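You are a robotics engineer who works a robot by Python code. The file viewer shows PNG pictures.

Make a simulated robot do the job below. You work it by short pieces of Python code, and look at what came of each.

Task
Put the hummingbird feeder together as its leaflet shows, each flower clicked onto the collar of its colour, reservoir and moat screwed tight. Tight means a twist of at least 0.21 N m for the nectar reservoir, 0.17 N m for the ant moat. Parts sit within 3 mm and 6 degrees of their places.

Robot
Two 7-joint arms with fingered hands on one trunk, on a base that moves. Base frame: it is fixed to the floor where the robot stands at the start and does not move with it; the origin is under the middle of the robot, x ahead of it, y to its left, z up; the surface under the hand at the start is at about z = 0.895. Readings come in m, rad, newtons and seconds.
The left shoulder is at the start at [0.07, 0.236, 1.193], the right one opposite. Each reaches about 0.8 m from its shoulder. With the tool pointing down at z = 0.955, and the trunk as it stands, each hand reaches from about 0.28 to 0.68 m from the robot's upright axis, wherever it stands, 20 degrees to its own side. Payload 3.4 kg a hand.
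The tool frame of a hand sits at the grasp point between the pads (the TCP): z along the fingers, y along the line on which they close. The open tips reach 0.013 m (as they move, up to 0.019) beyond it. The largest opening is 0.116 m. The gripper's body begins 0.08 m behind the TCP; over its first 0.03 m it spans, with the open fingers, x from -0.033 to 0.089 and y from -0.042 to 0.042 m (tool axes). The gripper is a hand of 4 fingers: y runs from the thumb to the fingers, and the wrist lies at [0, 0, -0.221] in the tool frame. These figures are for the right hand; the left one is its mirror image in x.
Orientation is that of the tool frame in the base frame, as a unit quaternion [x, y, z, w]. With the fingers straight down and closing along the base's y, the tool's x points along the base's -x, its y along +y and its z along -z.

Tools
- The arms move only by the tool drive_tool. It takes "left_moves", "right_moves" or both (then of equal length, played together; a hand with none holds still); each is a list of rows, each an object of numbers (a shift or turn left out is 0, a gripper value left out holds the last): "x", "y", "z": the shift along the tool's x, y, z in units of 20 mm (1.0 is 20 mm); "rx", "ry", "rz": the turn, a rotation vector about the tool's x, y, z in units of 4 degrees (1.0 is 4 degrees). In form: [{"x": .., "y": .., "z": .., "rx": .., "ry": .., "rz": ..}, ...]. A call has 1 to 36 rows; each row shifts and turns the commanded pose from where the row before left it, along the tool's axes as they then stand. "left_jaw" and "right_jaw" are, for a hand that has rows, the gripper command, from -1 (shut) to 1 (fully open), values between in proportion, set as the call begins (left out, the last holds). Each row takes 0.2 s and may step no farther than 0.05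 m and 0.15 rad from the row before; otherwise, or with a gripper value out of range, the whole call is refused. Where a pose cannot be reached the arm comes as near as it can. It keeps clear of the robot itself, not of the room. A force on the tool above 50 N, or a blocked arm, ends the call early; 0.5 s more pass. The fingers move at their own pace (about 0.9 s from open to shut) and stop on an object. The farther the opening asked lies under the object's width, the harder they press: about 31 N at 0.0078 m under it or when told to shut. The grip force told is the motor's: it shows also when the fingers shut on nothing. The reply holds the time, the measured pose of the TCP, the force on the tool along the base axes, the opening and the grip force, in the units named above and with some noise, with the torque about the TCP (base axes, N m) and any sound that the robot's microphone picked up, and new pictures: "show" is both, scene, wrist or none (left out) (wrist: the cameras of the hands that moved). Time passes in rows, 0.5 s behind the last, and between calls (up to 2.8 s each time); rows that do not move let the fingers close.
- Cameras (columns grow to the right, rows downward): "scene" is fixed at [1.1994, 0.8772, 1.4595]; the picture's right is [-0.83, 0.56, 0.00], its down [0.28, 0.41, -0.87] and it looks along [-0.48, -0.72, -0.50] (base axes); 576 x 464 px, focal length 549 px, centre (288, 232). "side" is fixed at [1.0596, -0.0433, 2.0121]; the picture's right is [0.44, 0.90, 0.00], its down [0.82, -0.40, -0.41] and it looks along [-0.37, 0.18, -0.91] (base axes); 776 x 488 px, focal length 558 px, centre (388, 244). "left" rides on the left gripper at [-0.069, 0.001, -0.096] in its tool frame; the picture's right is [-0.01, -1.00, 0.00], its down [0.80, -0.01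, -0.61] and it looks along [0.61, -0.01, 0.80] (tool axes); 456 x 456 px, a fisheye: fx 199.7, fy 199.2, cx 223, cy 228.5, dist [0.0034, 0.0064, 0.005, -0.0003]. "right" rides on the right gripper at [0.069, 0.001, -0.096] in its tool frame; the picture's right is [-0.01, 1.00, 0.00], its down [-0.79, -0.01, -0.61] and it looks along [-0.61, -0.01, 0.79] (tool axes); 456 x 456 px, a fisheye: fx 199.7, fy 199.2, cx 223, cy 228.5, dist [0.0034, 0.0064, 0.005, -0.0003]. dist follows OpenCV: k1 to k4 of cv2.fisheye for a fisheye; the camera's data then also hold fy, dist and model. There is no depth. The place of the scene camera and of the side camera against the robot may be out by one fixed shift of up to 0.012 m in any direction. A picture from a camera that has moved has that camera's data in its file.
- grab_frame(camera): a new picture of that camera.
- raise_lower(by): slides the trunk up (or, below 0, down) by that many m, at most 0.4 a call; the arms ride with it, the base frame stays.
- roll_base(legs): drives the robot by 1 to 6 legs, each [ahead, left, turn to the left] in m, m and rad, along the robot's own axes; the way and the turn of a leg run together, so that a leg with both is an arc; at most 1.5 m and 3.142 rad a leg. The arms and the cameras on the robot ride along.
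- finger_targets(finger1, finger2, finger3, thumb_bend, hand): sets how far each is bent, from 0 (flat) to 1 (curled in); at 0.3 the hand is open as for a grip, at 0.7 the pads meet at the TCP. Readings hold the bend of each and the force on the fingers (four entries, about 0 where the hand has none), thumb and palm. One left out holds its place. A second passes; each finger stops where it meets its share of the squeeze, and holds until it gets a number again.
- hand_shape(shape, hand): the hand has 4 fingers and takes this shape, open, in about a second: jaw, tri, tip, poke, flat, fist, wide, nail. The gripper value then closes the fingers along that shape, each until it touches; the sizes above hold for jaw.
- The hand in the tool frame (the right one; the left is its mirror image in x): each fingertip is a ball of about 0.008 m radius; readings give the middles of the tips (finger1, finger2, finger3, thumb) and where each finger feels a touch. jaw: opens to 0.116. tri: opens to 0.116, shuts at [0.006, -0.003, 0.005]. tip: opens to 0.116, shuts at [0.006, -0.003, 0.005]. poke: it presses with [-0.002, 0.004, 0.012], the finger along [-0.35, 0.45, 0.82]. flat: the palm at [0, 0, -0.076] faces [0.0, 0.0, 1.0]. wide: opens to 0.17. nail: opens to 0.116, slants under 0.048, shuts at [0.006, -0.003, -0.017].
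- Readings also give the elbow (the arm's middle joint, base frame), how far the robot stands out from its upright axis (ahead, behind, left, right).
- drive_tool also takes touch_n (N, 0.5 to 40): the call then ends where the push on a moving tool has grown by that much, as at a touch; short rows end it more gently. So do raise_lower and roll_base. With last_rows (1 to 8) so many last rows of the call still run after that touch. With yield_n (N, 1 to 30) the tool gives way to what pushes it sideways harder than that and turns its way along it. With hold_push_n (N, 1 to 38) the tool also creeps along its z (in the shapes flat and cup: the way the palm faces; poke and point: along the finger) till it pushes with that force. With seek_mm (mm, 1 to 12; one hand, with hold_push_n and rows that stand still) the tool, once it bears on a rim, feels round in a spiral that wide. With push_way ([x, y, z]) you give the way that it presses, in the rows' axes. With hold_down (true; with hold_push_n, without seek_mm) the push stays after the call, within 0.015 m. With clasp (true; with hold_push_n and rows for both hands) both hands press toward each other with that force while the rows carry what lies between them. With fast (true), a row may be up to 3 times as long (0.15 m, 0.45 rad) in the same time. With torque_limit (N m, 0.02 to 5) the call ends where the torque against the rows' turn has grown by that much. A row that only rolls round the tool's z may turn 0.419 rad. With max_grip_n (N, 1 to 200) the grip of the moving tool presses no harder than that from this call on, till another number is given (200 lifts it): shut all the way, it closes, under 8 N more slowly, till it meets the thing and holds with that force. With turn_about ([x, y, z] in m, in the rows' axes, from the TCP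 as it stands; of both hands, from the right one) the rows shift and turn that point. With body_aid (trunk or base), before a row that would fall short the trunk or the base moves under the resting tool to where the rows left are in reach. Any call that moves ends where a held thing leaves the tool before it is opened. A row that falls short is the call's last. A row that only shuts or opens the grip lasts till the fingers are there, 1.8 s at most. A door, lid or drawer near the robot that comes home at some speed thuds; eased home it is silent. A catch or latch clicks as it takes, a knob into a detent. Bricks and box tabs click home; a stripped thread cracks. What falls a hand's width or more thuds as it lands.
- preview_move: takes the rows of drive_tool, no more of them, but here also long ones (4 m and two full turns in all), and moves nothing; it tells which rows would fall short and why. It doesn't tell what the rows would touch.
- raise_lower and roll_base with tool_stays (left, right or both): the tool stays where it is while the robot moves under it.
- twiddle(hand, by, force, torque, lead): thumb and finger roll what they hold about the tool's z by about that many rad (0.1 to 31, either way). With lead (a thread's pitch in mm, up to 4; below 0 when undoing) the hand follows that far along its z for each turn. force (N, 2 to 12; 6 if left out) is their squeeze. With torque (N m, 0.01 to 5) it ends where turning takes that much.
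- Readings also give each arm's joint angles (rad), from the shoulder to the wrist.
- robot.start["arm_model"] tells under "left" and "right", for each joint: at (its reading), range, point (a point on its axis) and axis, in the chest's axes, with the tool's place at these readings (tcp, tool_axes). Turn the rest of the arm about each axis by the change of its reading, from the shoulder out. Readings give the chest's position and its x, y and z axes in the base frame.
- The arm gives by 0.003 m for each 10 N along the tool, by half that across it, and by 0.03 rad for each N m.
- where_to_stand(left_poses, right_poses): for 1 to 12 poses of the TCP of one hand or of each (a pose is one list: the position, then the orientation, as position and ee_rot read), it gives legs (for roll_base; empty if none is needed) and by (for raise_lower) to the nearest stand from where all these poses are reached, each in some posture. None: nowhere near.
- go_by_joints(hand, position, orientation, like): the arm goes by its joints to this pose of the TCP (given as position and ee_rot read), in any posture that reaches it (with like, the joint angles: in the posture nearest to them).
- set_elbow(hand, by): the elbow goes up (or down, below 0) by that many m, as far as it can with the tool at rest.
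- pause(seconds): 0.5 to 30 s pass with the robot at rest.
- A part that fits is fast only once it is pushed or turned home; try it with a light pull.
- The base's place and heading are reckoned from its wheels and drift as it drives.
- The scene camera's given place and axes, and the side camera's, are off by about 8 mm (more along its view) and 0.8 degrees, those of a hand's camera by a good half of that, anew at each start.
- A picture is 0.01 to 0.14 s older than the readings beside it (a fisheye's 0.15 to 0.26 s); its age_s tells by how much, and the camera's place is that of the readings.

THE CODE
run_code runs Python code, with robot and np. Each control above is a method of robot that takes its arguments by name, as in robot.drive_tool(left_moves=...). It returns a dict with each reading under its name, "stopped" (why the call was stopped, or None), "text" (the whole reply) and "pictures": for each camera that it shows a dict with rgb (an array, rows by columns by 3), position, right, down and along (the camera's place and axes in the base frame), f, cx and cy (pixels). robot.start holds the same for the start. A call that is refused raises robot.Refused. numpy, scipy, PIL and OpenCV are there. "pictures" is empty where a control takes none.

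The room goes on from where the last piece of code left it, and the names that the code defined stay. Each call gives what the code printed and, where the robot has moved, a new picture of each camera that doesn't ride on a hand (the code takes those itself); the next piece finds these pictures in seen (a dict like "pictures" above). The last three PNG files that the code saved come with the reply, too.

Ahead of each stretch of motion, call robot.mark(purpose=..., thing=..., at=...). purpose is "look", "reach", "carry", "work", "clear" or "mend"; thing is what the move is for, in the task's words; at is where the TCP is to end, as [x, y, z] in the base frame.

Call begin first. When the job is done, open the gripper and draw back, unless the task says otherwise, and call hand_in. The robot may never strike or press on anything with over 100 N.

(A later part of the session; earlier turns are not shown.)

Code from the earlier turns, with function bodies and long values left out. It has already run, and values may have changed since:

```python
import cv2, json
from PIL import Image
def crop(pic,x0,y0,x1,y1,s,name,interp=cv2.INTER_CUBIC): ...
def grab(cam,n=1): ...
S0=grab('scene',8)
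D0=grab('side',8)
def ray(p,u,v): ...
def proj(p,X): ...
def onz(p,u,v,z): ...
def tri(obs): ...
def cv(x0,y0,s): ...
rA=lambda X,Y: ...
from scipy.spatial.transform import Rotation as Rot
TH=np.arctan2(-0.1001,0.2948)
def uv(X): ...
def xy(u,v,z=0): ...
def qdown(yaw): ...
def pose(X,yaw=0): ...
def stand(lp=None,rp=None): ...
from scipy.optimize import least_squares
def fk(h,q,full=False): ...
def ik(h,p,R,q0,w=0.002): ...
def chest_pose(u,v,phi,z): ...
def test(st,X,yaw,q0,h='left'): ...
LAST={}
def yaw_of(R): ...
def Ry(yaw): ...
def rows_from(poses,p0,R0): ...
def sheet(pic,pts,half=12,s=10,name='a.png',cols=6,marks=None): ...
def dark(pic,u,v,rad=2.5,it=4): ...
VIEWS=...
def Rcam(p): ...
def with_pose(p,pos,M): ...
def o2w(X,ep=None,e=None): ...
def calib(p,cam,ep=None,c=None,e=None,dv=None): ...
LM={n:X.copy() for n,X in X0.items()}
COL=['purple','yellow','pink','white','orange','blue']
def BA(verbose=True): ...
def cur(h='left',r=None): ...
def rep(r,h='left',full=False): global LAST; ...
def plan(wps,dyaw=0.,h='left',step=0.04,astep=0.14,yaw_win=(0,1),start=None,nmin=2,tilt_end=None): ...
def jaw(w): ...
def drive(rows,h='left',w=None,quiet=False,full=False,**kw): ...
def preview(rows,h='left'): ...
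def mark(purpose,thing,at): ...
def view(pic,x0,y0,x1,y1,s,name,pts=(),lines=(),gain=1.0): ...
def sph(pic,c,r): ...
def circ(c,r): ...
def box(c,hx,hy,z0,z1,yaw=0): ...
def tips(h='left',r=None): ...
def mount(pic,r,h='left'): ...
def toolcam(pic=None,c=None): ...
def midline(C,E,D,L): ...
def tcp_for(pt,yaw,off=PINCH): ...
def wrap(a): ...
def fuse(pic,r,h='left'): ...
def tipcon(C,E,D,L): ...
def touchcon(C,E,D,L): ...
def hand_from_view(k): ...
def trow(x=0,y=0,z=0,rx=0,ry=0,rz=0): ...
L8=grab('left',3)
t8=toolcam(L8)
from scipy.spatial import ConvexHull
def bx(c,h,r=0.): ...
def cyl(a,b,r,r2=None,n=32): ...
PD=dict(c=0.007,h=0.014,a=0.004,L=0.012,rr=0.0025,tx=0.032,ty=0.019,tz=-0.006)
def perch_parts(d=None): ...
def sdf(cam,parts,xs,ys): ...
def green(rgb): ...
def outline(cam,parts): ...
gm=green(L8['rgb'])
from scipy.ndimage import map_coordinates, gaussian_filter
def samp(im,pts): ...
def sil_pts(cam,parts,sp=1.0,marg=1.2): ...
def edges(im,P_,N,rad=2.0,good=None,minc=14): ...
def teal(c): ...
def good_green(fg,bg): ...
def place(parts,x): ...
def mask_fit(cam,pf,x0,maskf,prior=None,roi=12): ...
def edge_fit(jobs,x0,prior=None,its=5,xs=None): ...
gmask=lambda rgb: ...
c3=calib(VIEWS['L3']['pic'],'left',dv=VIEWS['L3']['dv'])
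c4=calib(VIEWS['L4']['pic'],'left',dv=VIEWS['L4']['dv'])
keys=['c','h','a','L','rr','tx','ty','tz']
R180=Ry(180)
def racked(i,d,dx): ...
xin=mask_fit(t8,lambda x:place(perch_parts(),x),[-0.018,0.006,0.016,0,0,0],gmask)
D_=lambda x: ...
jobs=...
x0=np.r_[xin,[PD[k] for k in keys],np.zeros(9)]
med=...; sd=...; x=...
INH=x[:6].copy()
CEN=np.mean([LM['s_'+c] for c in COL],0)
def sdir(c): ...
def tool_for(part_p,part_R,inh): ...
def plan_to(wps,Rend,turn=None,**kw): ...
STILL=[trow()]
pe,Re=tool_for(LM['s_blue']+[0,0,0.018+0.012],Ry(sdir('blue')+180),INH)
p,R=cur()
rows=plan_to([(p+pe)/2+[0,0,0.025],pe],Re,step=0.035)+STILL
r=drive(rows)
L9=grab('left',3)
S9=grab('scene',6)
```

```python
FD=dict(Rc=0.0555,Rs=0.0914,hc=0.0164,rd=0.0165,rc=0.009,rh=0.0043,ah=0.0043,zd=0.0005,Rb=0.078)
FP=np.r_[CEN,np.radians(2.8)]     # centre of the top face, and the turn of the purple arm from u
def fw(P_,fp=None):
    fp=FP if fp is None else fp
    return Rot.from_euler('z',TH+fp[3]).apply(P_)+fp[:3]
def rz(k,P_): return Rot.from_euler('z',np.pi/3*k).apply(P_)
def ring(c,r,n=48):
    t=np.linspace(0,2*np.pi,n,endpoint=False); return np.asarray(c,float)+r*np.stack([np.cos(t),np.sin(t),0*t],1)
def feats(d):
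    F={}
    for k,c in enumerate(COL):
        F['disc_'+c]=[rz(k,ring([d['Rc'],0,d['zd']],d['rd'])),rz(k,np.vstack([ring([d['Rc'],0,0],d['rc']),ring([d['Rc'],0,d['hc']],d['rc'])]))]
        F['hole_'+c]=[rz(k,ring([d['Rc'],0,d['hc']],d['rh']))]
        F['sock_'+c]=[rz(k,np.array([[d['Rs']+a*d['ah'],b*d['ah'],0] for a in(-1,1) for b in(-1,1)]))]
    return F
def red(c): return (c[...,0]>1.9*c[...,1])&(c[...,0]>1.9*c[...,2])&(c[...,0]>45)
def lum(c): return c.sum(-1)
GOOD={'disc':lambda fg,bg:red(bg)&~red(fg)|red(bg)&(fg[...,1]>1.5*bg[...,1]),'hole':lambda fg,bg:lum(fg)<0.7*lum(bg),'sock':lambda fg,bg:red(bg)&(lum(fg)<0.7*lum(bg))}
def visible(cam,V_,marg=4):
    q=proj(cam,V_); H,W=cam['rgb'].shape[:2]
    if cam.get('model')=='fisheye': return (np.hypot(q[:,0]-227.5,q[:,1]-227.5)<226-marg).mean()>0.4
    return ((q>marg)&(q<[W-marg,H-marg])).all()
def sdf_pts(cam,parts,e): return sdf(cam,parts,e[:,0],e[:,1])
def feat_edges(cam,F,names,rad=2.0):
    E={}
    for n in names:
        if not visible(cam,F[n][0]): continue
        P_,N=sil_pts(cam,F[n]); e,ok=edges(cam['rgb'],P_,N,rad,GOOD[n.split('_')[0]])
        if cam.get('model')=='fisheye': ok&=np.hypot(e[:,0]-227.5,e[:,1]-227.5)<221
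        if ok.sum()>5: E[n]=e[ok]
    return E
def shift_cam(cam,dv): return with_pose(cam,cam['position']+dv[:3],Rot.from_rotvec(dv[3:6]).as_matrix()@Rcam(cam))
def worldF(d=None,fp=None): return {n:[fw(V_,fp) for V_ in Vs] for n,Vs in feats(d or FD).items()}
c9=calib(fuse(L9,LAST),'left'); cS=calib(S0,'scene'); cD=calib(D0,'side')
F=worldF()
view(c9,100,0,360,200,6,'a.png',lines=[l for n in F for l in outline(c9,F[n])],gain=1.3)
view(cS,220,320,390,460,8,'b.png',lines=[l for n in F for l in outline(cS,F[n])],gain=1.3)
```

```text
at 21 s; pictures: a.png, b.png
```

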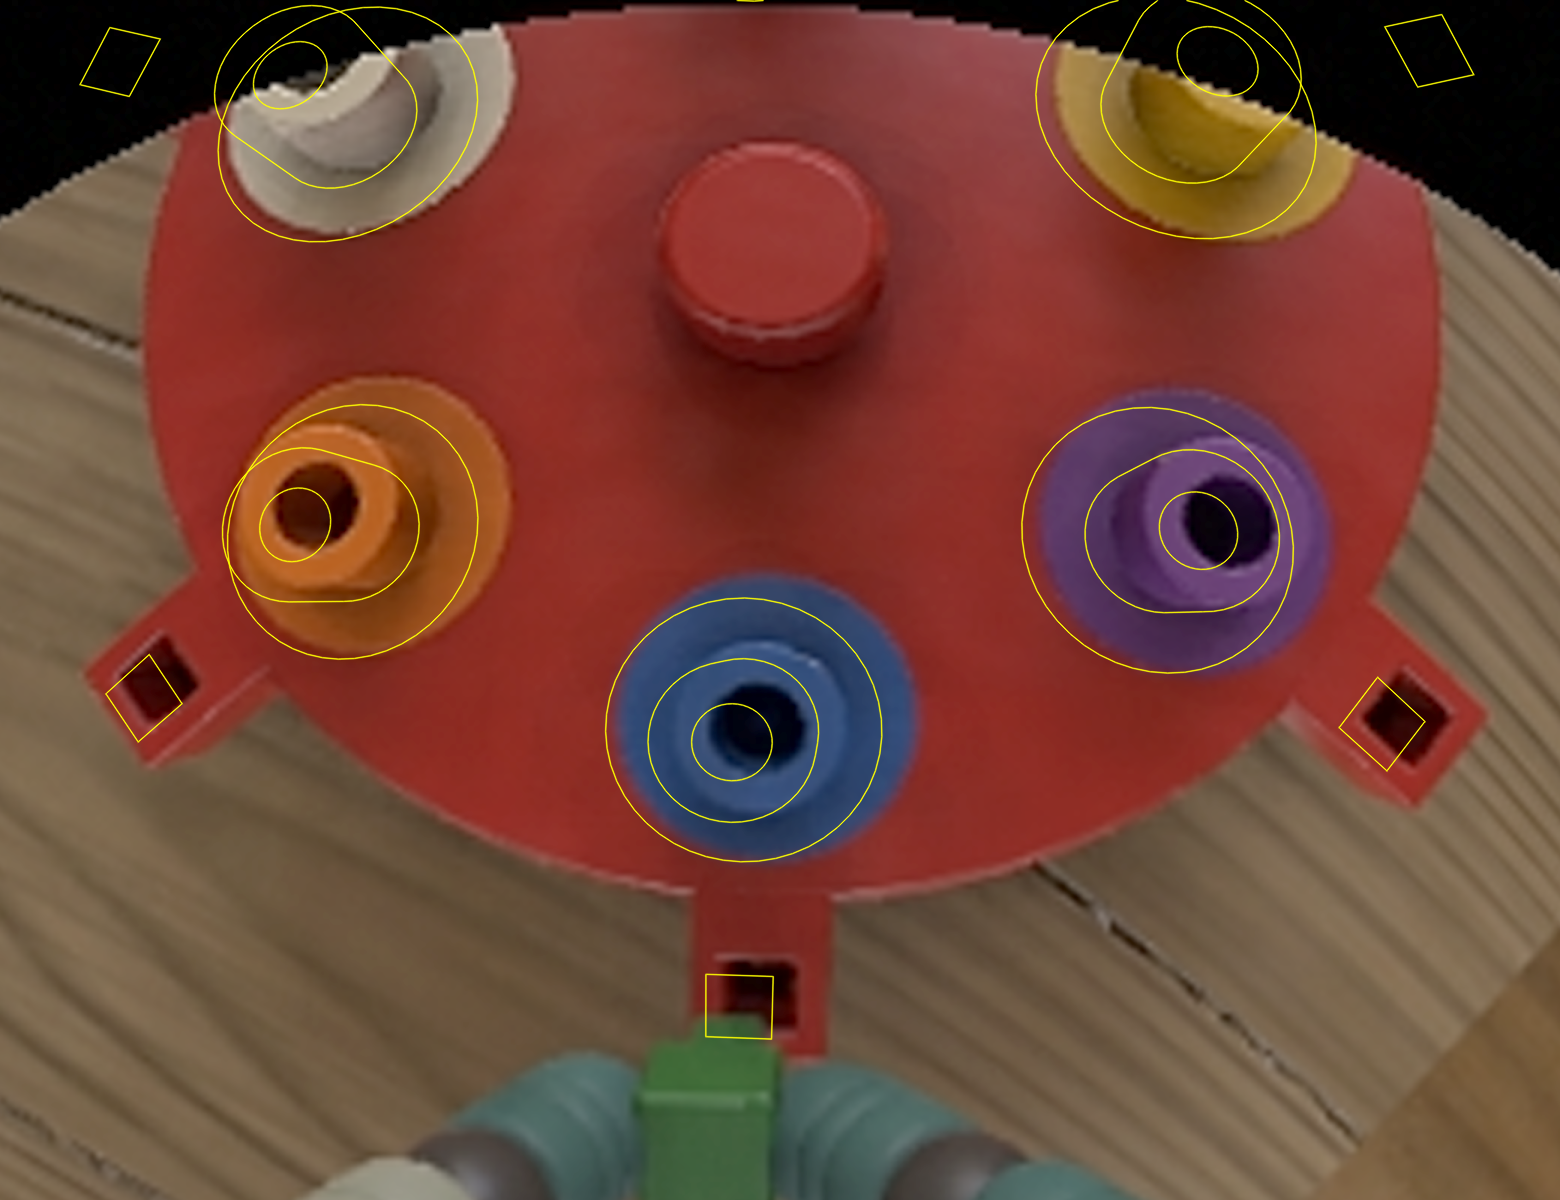

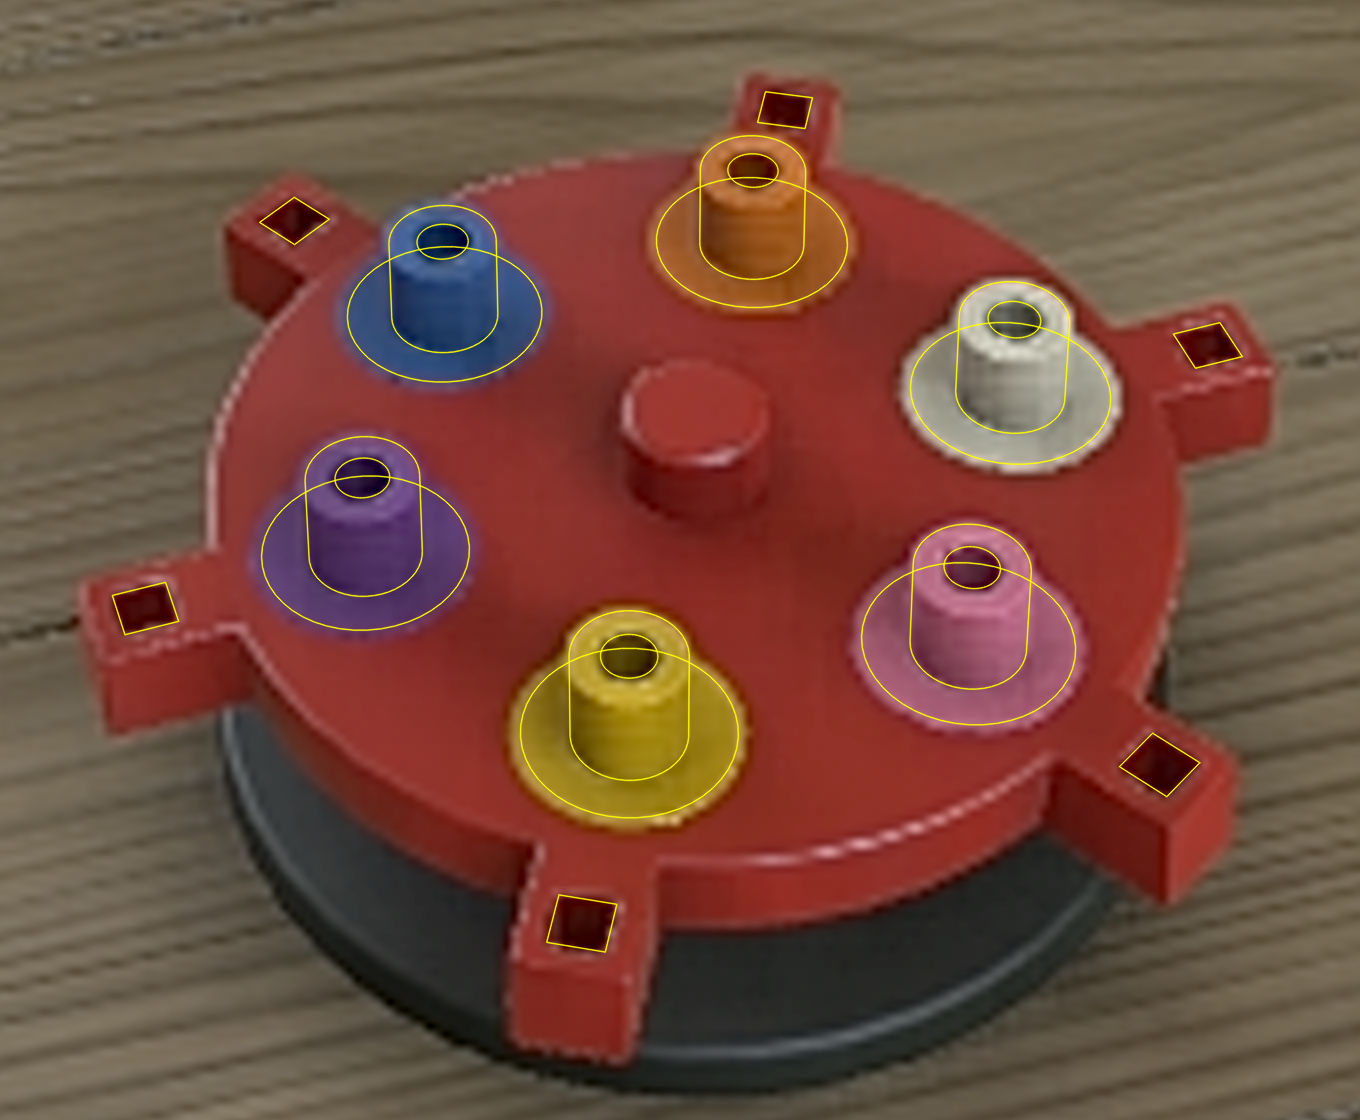

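```python
FD.update(rd=0.018,rh=0.0048,ah=0.0045)
def locate(cam,skip=(),rads=(6,4,2.5,2,2),sig=np.r_[[.004]*3,[.008]*3],verbose=True):
    """correct a hand camera's pose by the feeder's edges"""
    F=worldF(); names=[n for n in F if n not in skip and not any(n.startswith(s) for s in skip)]; dv=np.zeros(6)
    for rad in rads:
        c=shift_cam(cam,dv); E=feat_edges(c,F,names,rad)
        def res(dv):
            c=shift_cam(cam,dv); return np.concatenate([sdf_pts(c,F[n],e)/(0.3*rad/2) for n,e in E.items()]+[dv/sig])
        s=least_squares(res,dv,loss='cauchy',x_scale=np.r_[[1e-3]*3,[.01]*3],max_nfev=15); dv=s.x
    if verbose: print('locate dv',uv(dv[:3])*1000,np.degrees(uv(dv[3:])),'med',np.median(np.abs(s.fun))*.3,'n',len(s.fun))
    return shift_cam(cam,dv),dv
c9b,dv9=locate(c9)
fk_=['Rc','Rs','hc','rd','rc','rh','ah','zd']
def joint(camsL,dvs):
    global FP
    x=np.r_[FP,[FD[k] for k in fk_],np.concatenate(dvs)]; x0=x.copy()
    def un(x): 
        d=dict(FD); d.update(zip(fk_,x[4:12])); return worldF(d,x[:4]),[cS,cD]+[shift_cam(c,x[12+6*i:18+6*i]) for i,c in enumerate(camsL)],d
    for it in range(3):
        F,cs,d=un(x); Es=[feat_edges(c,F,[n for n in F if not (i<2 and n[:4]=='sock' and i==1)],2.0 if i>1 else 1.6) for i,c in enumerate(cs)]
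        def res(x):
            F,cs,d=un(x); return np.concatenate([sdf_pts(c,F[n],e)/0.3 for c,E in zip(cs,Es) for n,e in E.items()]+[x[12:]/np.tile([.004]*3+[.008]*3,len(camsL))])
        s=least_squares(res,x,loss='cauchy',x_scale=np.r_[[1e-3]*3,.01,[1e-3]*8,np.tile([1e-3]*3+[.01]*3,len(camsL))],max_nfev=10); x=s.x
    F,cs,d=un(x); FD.update(d); FP=x[:4].copy(); print(uv(FP[:3]),np.degrees(FP[3]),{k:round(float(v),5) for k,v in FD.items()},np.median(np.abs(s.fun))*.3)
    return cs[2:],x[12:].reshape(-1,6)
(c9b,),dvs=joint([c9],[dv9]); print(uv(dvs[0][:3])*1000,np.degrees(uv(dvs[0][3:])))
F=worldF()
view(c9b,100,0,360,200,6,'a.png',lines=[l for n in F for l in outline(c9b,F[n])],gain=1.3)
```

```text
locate dv [-1.5949 -1.2739 -0.7648] [-0.6405 -0.0441  0.2221] med 0.18437754701737674 n 841
[0.6947 0.7101 0.9456] 2.735622298414458 {'Rc': 0.05573, 'Rs': 0.09148, 'hc': 0.01638, 'rd': 0.0179, 'rc': 0.00959, 'rh': 0.00497, 'ah': 0.00446, 'zd': 0.00058, 'Rb': 0.078} 0.08799222202301848
[-0.8966 -2.7758 -0.721 ] [-0.1725  0.1801  0.1666]
at 21 s; pictures: a.png
```

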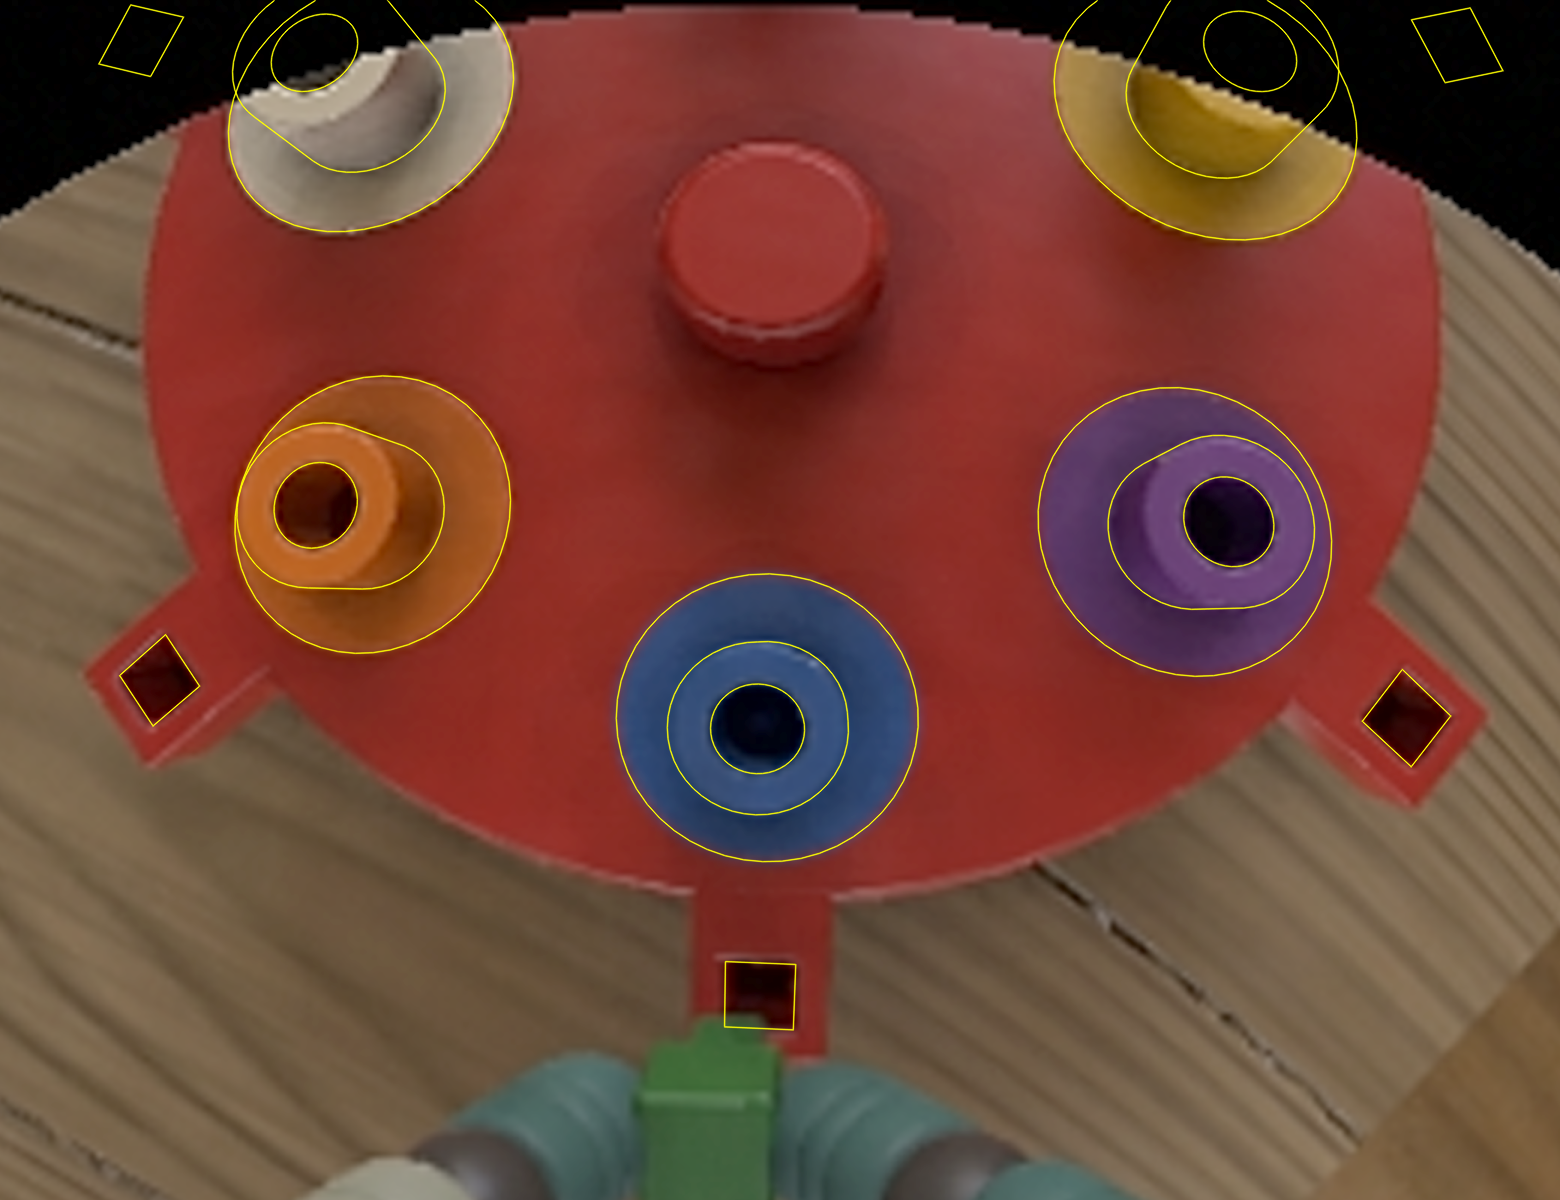

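```python
def hand_of(cam):
    t=toolcam(); R=Rcam(cam)@Rcam(t).T; return cam['position']-R@t['position'],Rot.from_matrix(R)
def part_world(hp,inh): return hp[0]+hp[1].apply(inh[:3]),hp[1]*Rot.from_rotvec(inh[3:6])
def toworld(parts,hp): return [hp[1].apply(V_)+hp[0] for V_ in parts]
hp=hand_of(c9b); t9=toolcam(L9); cS9=calib(S9,'scene')
D2=lambda x:dict(PD,L=x[6],a=x[7])
jobs=[(t9,lambda x:place(perch_parts(D2(x)),x),good_green),(cS9,lambda x:toworld(place(perch_parts(D2(x)),x),hp),good_green)]
x0=np.r_[INH,0.016,0.004]
x,E,med,sd=edge_fit(jobs,x0,xs=np.r_[[1e-3]*3,[.03]*3,1e-3,1e-3]); print(x[:3],np.degrees(x[3:6]),x[6:],med,sd,[len(e) for e in E])
def sock(c):
    k=COL.index(c); return fw(rz(k,[FD['Rs'],0,0])),Ry(np.degrees(FP[3])+60*k+180)
def relsock(c,hp,inh,L=None):
    L=PD['L'] if L is None else L
    sp,sR=sock(c); pp,pR=part_world(hp,inh)
    print('tip in socket frame (out, side, down) mm',(sR.inv().apply(pp+pR.apply([0,0,L])-sp)*1000).round(2),'block',(sR.inv().apply(pp-sp)*1000).round(2),'rot deg',np.degrees((sR.inv()*pR).as_rotvec()).round(2))
relsock('blue',hp,x,x[6])
view(t9,170,150,280,250,10,'a.png',lines=outline(t9,jobs[0][1](x)),gain=1.4)
view(cS9,225,300,285,365,16,'b.png',lines=outline(cS9,jobs[1][1](x)),gain=1.4)
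```

```text
[-0.0187  0.0053  0.0155] [ 4.3662  0.3257 -0.1656] [0.0144 0.0036] 0.19265668377349243 [0.0001 0.0001 0.0002 0.006  0.0037 0.0038 0.0003 0.0001] [169, 46]
tip in socket frame (out, side, down) mm [  0.71   2.13 -17.44] block [  1.19   2.18 -31.84] rot deg [ 0.2  -1.9  -0.52]
at 21 s; pictures: a.png, b.png
```

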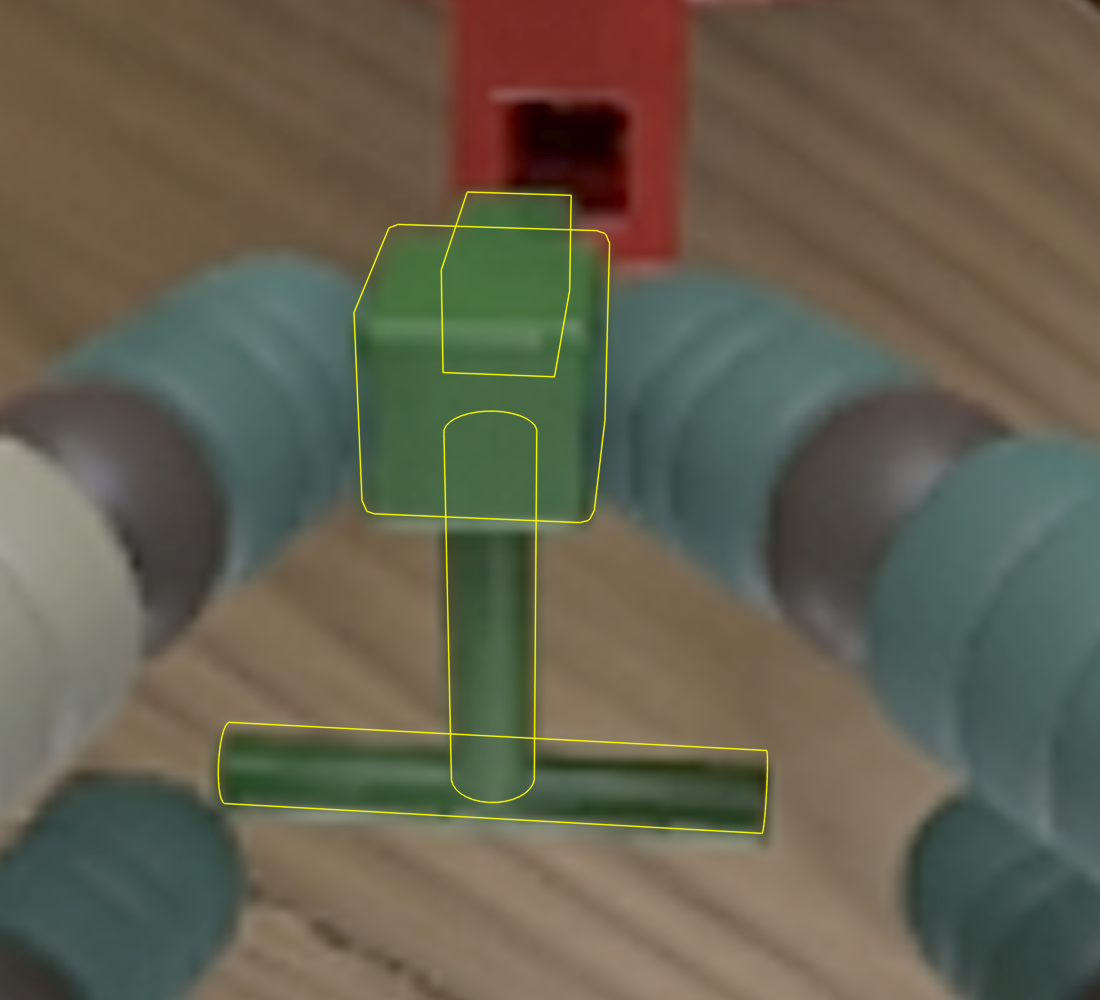

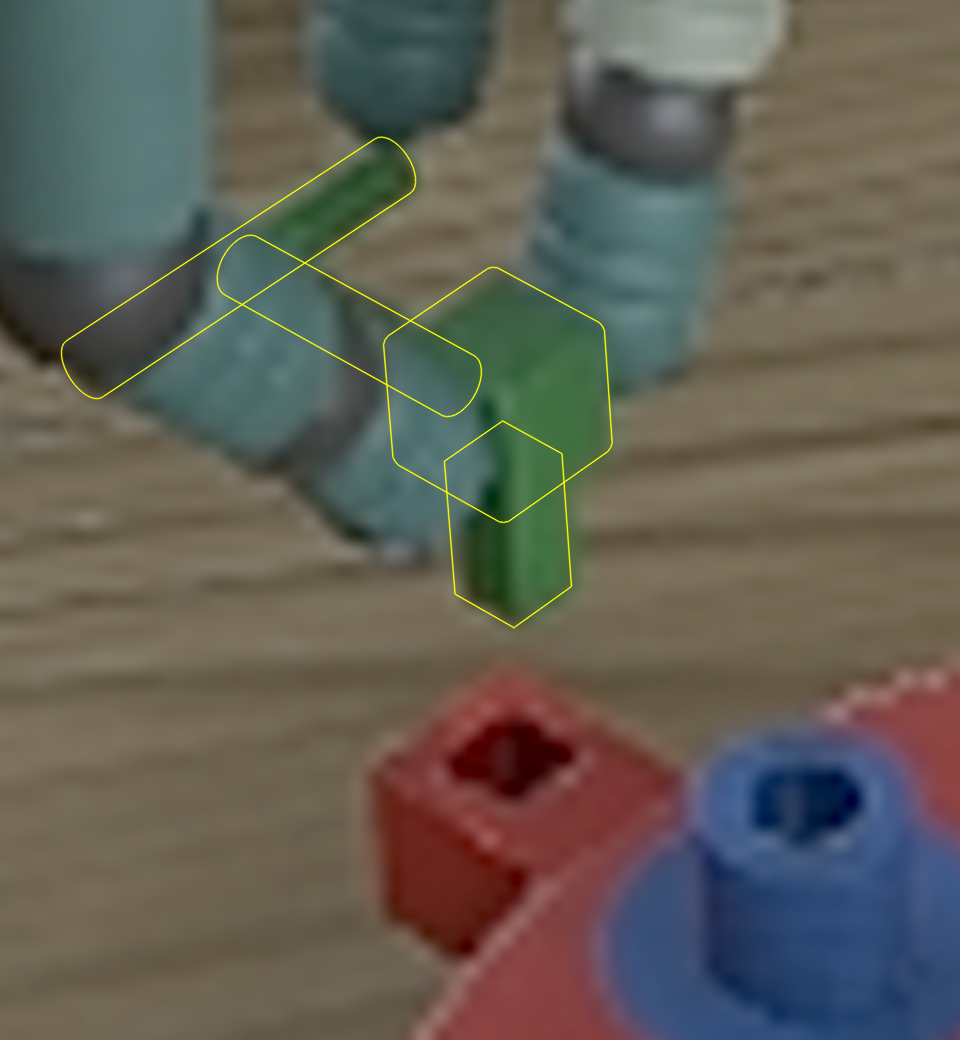

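```python
def show_edges(cam,box_,s,name,lines,E,gain=1.4):
    t=view(cam,*box_,s,None,lines=lines,gain=gain)
    for e in E: cv2.circle(t,tuple(int(round(a*16)) for a in ((e-box_[:2]+.5)*s-.5)),28,(255,0,255),-1,cv2.LINE_AA,4)
    if name: Image.fromarray(t).save(name)
    return t
jobs=[(t9,lambda x:place(perch_parts(D2(x)),x),good_green),(cS9,lambda x:toworld(place(perch_parts(D2(x)),x),(hp[0]+x[8:11],hp[1])),good_green)]
x0=np.r_[INH,0.015,0.004,0,0,0]
x,E,med,sd=edge_fit(jobs,x0,prior=lambda x:x[8:11]/0.0007,xs=np.r_[[1e-3]*3,[.03]*3,[1e-3]*5],its=7); print(x[:3],np.degrees(x[3:6]),x[6:],med,sd,[len(e) for e in E])
relsock('blue',hp,x,x[6])
show_edges(t9,(170,150,280,250),12,'a.png',outline(t9,jobs[0][1](x)),E[0])
show_edges(cS9,(225,300,285,365),16,'b.png',outline(cS9,jobs[1][1](x)),E[1])
```

```text
[-0.019   0.0053  0.0151] [ 4.4766  0.1185 -0.2575] [ 0.0141  0.0035 -0.0003  0.0005 -0.0006] 0.17376953992760494 [0.0002 0.0001 0.0004 0.0059 0.0044 0.0034 0.0003 0.0001 0.0006 0.0009 0.0009] [165, 45]
tip in socket frame (out, side, down) mm [  0.43   2.08 -18.16] block [  0.95   2.15 -32.27] rot deg [ 0.31 -2.11 -0.6 ]
at 21 s; pictures: a.png, b.png
```

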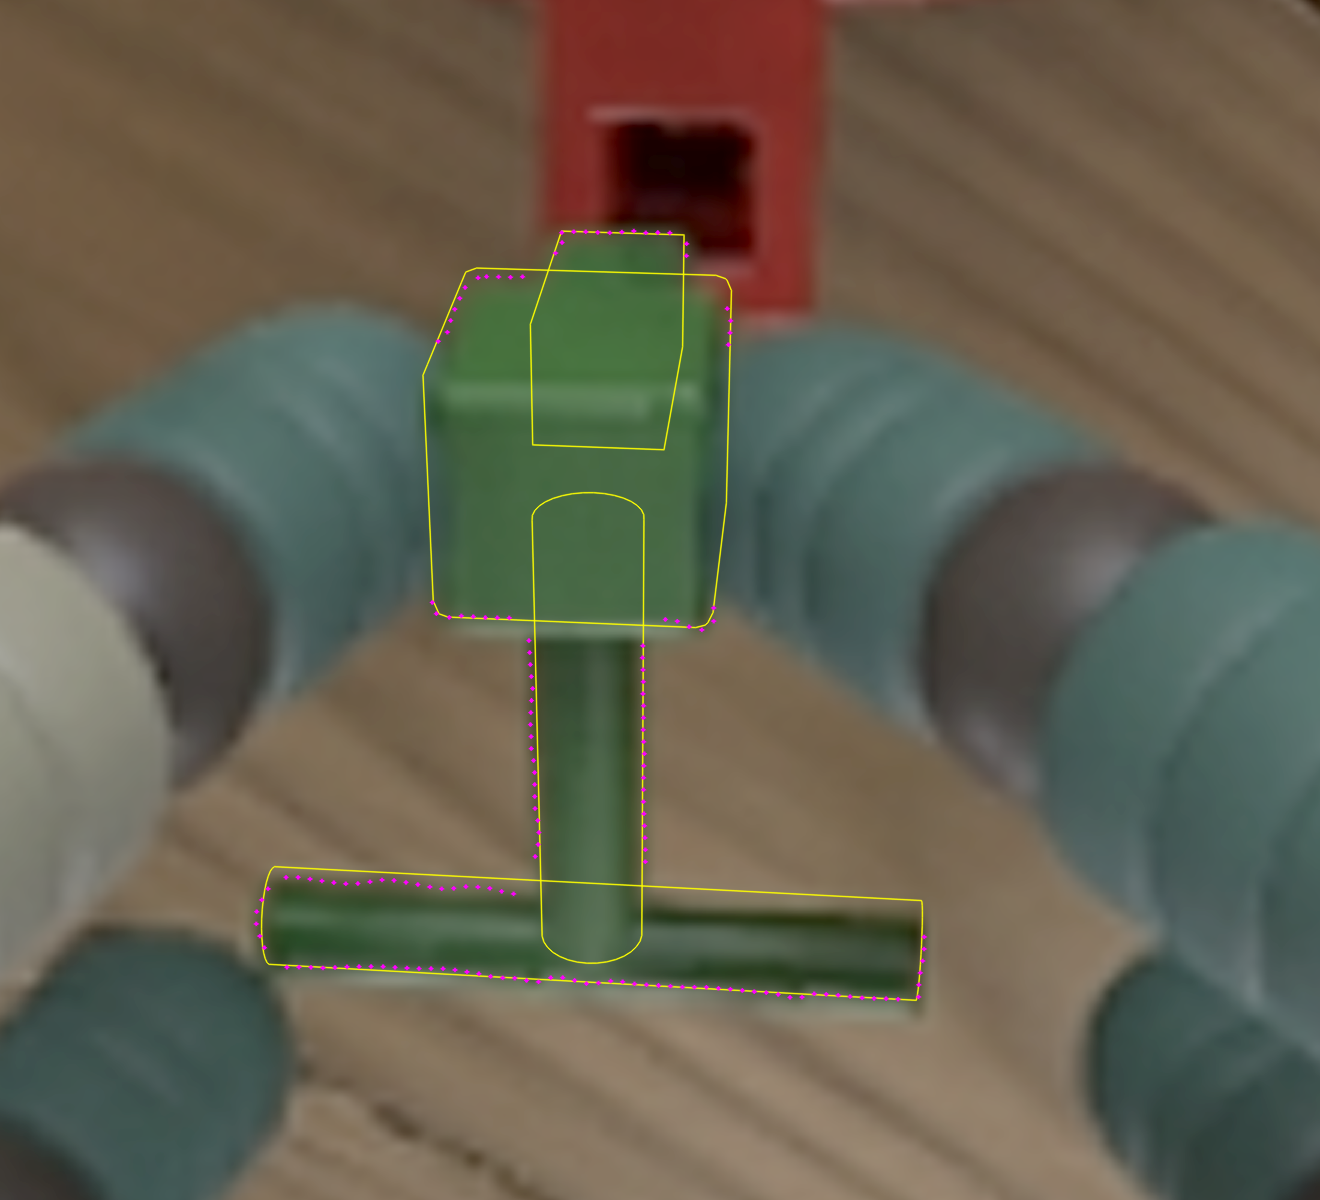

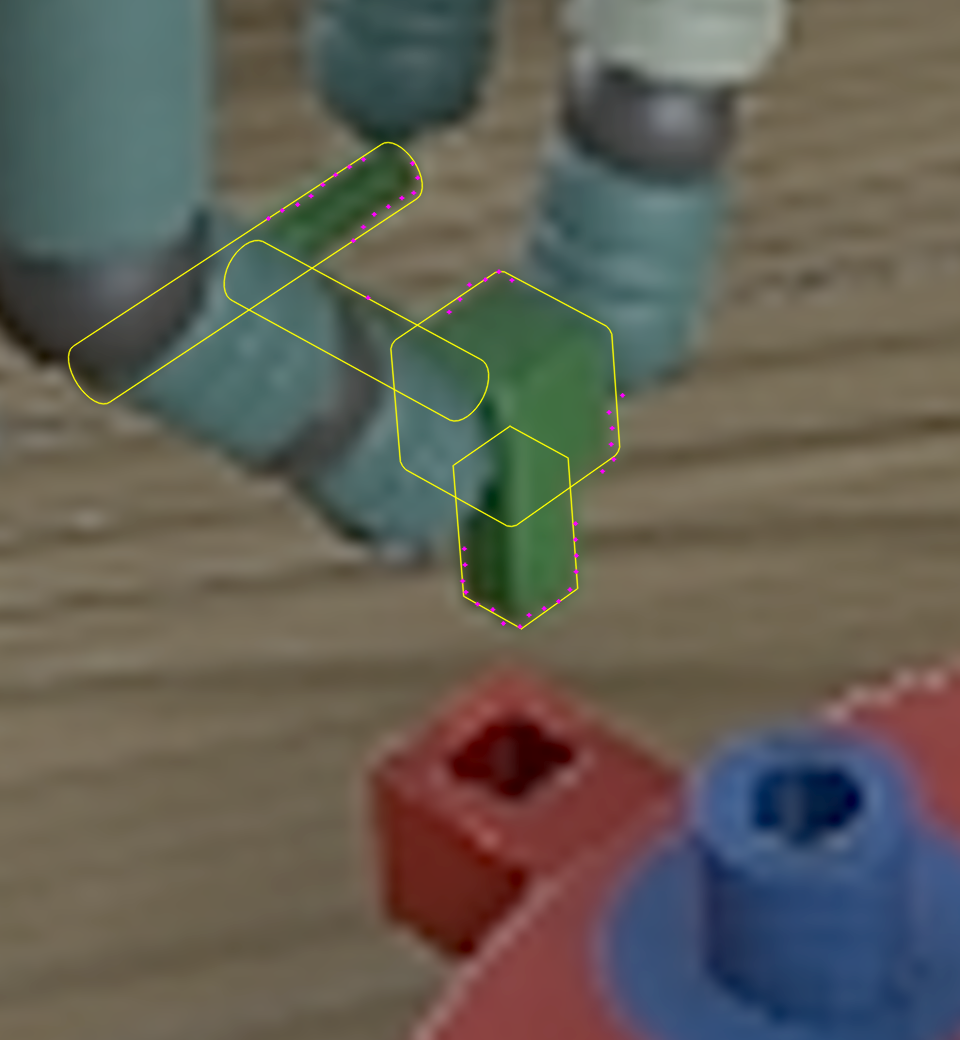

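```python
def edges(im,P_,N,rad=2.0,good=None,minc=14):
    t=np.linspace(-rad,rad,int(8*rad)+1); rgbp=samp(im,P_[:,None]+t[None,:,None]*N[:,None])
    W=getattr(good,'W',None); prof=rgbp if W is None else rgbp@np.array(W,float).T
    fg=prof[:,:2].mean(1); bg=prof[:,-2:].mean(1); d=fg-bg; n2=(d**2).sum(1)+1e-6
    al=np.clip(((prof-bg[:,None])*d[:,None]).sum(2)/n2[:,None],0,1)
    off=-rad+(al[:,1:]+al[:,:-1]).sum(1)/2*(t[1]-t[0])
    ok=np.sqrt(n2)>minc
    if good: ok&=good(rgbp[:,:2].mean(1),rgbp[:,-2:].mean(1))
    return P_+off[:,None]*N,ok
def good_green(fg,bg): return (green(fg)>0.08)&(green(bg)<0.03)&~teal(bg)&~teal(fg)|((green(fg)>0.2)&(green(bg)<0.03)&~teal(bg))
good_green.W=[[-1,1,0]]
D_=lambda x:dict(zip(keys,x[6:14]))
jobs=[(t9,lambda x:place(perch_parts(D_(x)),x),good_green),(cS9,lambda x:toworld(place(perch_parts(D_(x)),x),(hp[0]+x[23:26],hp[1])),good_green),(t8,lambda x:place(perch_parts(D_(x)),x),good_green),
      (c4,lambda x:racked(5,D_(x),x[14:17]),good_green),(c3,lambda x:racked(5,D_(x),x[14:17]),good_green),
      (c3,lambda x:racked(3,D_(x),x[17:20]),good_green),(c3,lambda x:racked(2,D_(x),x[20:23]),good_green),(c4,lambda x:racked(3,D_(x),x[17:20]),good_green)]
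PD['L']=0.0145
x0=np.r_[-0.018,0.0054,0.016,np.radians([4,1,0]),[PD[k] for k in keys],np.zeros(12)]
x,E,med,sd=edge_fit(jobs,x0,prior=lambda x:np.r_[(x[6:14]-x0[6:14])/0.002,x[14:23]/np.tile([.001,.001,.05],3),x[23:]/0.0005],xs=np.r_[[1e-3]*3,[.03]*3,[1e-3]*8,np.tile([1e-3,1e-3,.03],3),[1e-3]*3])
print(x[:3],np.degrees(x[3:6]),{k:round(float(v),5) for k,v in D_(x).items()},x[14:],med)
relsock('blue',hp,x,x[9])
show_edges(t9,(170,150,280,250),12,'a.png',outline(t9,jobs[0][1](x)),E[0])
show_edges(cS9,(225,300,285,365),16,'b.png',outline(cS9,jobs[1][1](x)),E[1])
```

```text
[-0.0186  0.0054  0.0145] [ 5.4231  0.5247 -0.6932] {'c': 0.00668, 'h': 0.01371, 'a': 0.00368, 'L': 0.0146, 'rr': 0.00278, 'tx': 0.03168, 'ty': 0.01863, 'tz': -0.00564} [-0.0004  0.0001 -0.0013 -0.0004  0.      0.0084 -0.0005 -0.0002  0.0089 -0.0008  0.0002 -0.0012] 0.08794666145422525
tip in socket frame (out, side, down) mm [  0.86   1.85 -18.21] block [  1.3    2.17 -32.8 ] rot deg [ 1.27 -1.72 -1.03]
at 21 s; pictures: a.png, b.png
```

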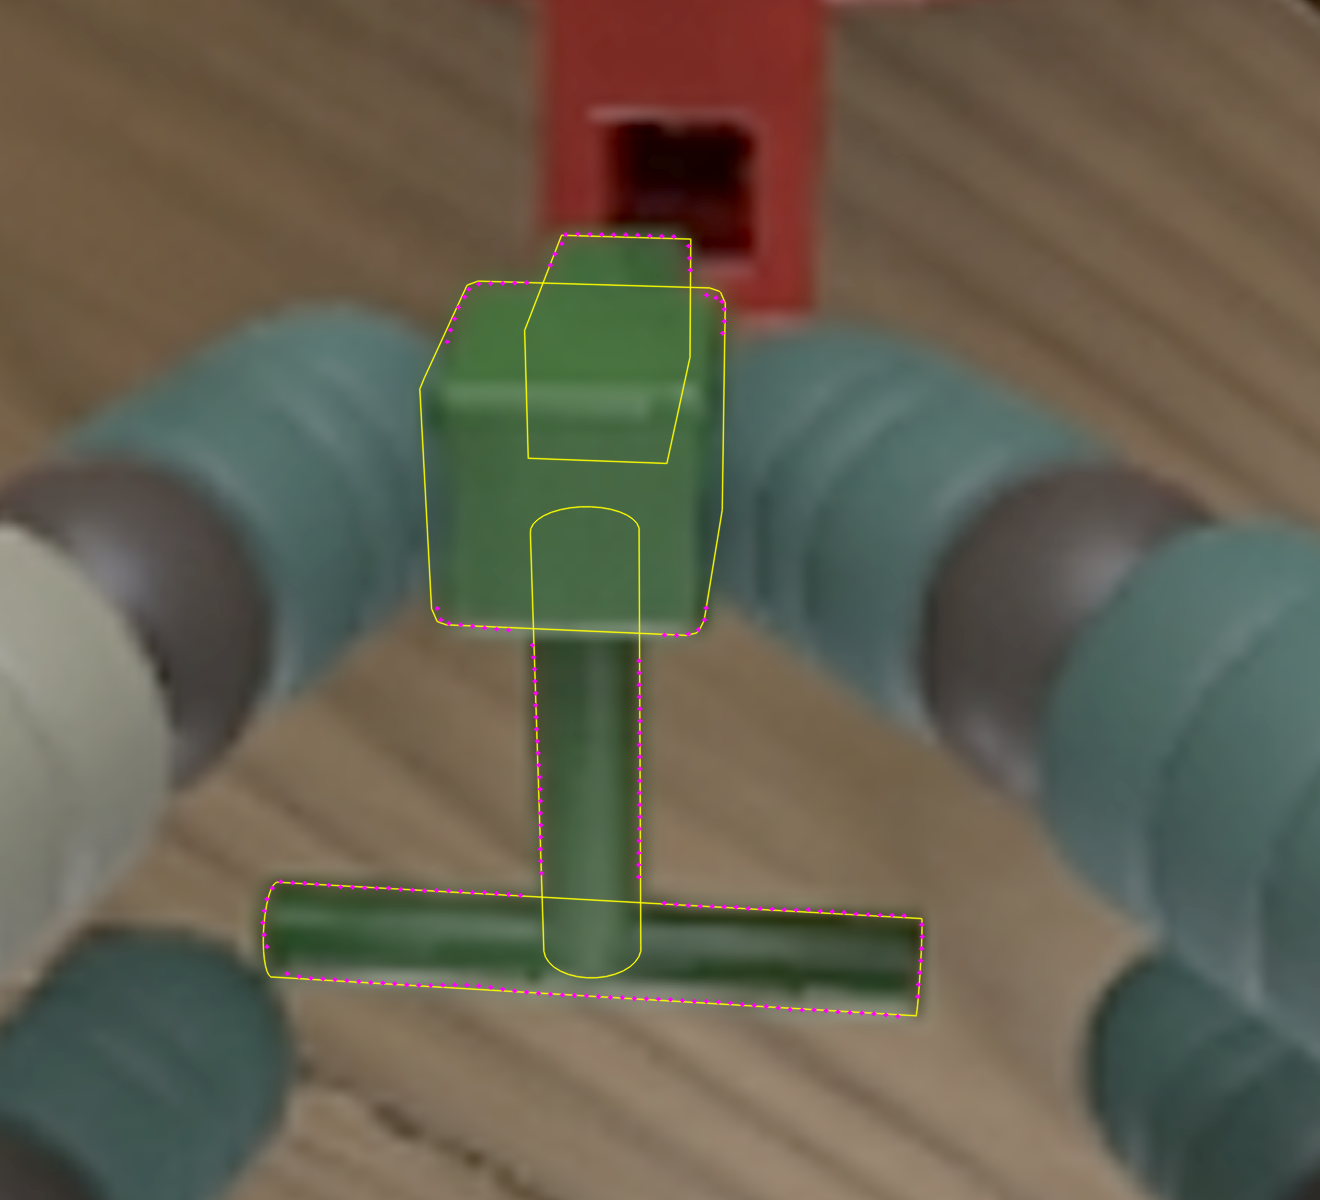

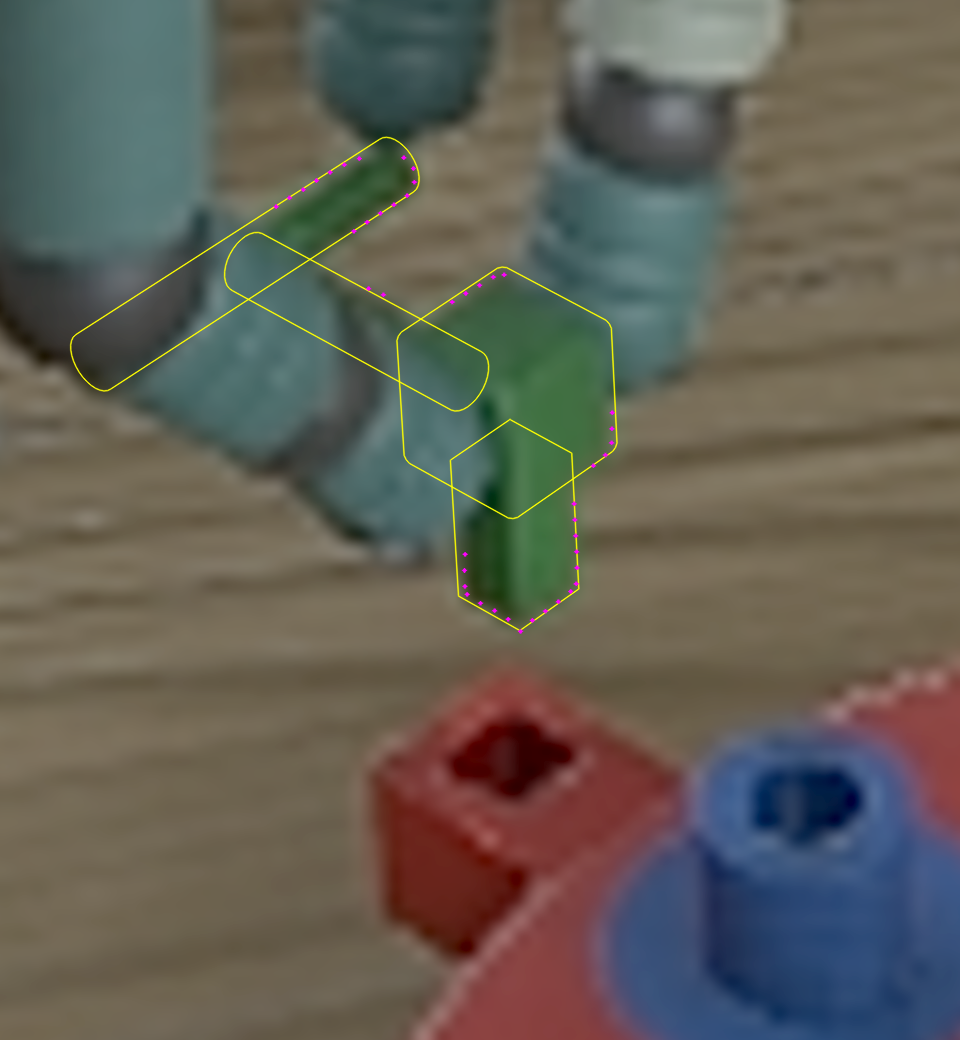

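```python
PD.update(D_(x)); INH=x[:6].copy()
def lerp_rows(hp,goal,fr):
    p0,R0=hp; p1,R1=goal; w=(R1*R0.inv()).as_rotvec(); poses=[]
    for a,b in fr:   # a: share of the sideways shift and turn, b: share of the height
        d=p1-p0; poses.append((p0+d*[a,a,b],Rot.from_rotvec(w*a)*R0))
    return rows_from(poses,p0,R0)
def look_feeder(skip=(),n=3):
    global LP,HP,CW
    LP=grab('left',n); CW,dv=locate(calib(fuse(LP,LAST),'left'),skip); HP=hand_of(CW); return LP
def fit_perch(LP,x0,coarse=False):
    t=toolcam(LP); pf=lambda x:place(perch_parts(),x)
    if coarse: x0=mask_fit(t,pf,x0,gmask,prior=lambda x:np.r_[(x[2]-0.0145)/0.001,x[3:]/0.06])
    x,E,med,sd=edge_fit([(t,pf,good_green)],x0,prior=lambda x:np.r_[(x[2]-0.0145)/0.002,x[4]/0.06])
    print('in hand',(x[:3]*1000).round(2),np.degrees(x[3:]).round(2),'med',round(med,3),len(E[0]))
    return x,E[0]
def show_perch(LP,x,E,c,name='a.png'):
    t=toolcam(LP); F=worldF(); sk=[HP[1].inv().apply(V_-HP[0]) for V_ in F['sock_'+c]]
    return show_edges(t,(170,145,280,250),8,name,outline(t,place(perch_parts(),x)+sk),E)
sp,sR=sock('blue')
goal=tool_for(sp+[0,0,PD['L']+0.003],sR,INH)
mark('carry','perch',goal[0])
r=drive(lerp_rows(hp,goal,[(.5,.3),(.9,.7),(1,1)])+STILL*2)
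look_feeder(skip=['sock_blue']); INH,E=fit_perch(LP,INH); relsock('blue',HP,INH); show_perch(LP,INH,E,'blue');
```

```text
t=22.3 stop=None uv=[0.7607 0.6236 0.9787] yaw=121.6 tilt=5.1 F=[-1.0, 0.0, -1.4] T=[0.03, 0.04, 0.01] w=0.0096 gf=9.5 ff=[9.7, 0.1, 0.1, 0.1, 9.8, 0.0]
   q [1.724, 2.004, -1.93, 1.36, -1.539, 1.419, 0.73] elbow [0.477 0.657 1.271] chest z 1.2933
    {'left_mean force': [0.33, -0.03, -0.18], 'left_touch': [[-0.0189, 0.0126, 0.0071], None, None, [-0.0177, -0.001, 0.0056]], 'right_mean force': [-0.28, 0.38, 0.04], "left joints allow a turn about the tool's z of": [3.665, -2.269]}
locate dv [-1.8596 -1.6505 -0.1247] [-0.1076 -0.0214  0.0717] med 0.07368259442327485 n 729
in hand [-18.96   5.4   13.94] [ 5.66 -0.2  -0.73] med 0.07 196
tip in socket frame (out, side, down) mm [-2.25 -0.47 -5.34] block [ -1.98  -0.32 -19.94] rot deg [ 0.57 -1.05  0.27]
at 22 s; pictures: scene, side, a.png
```

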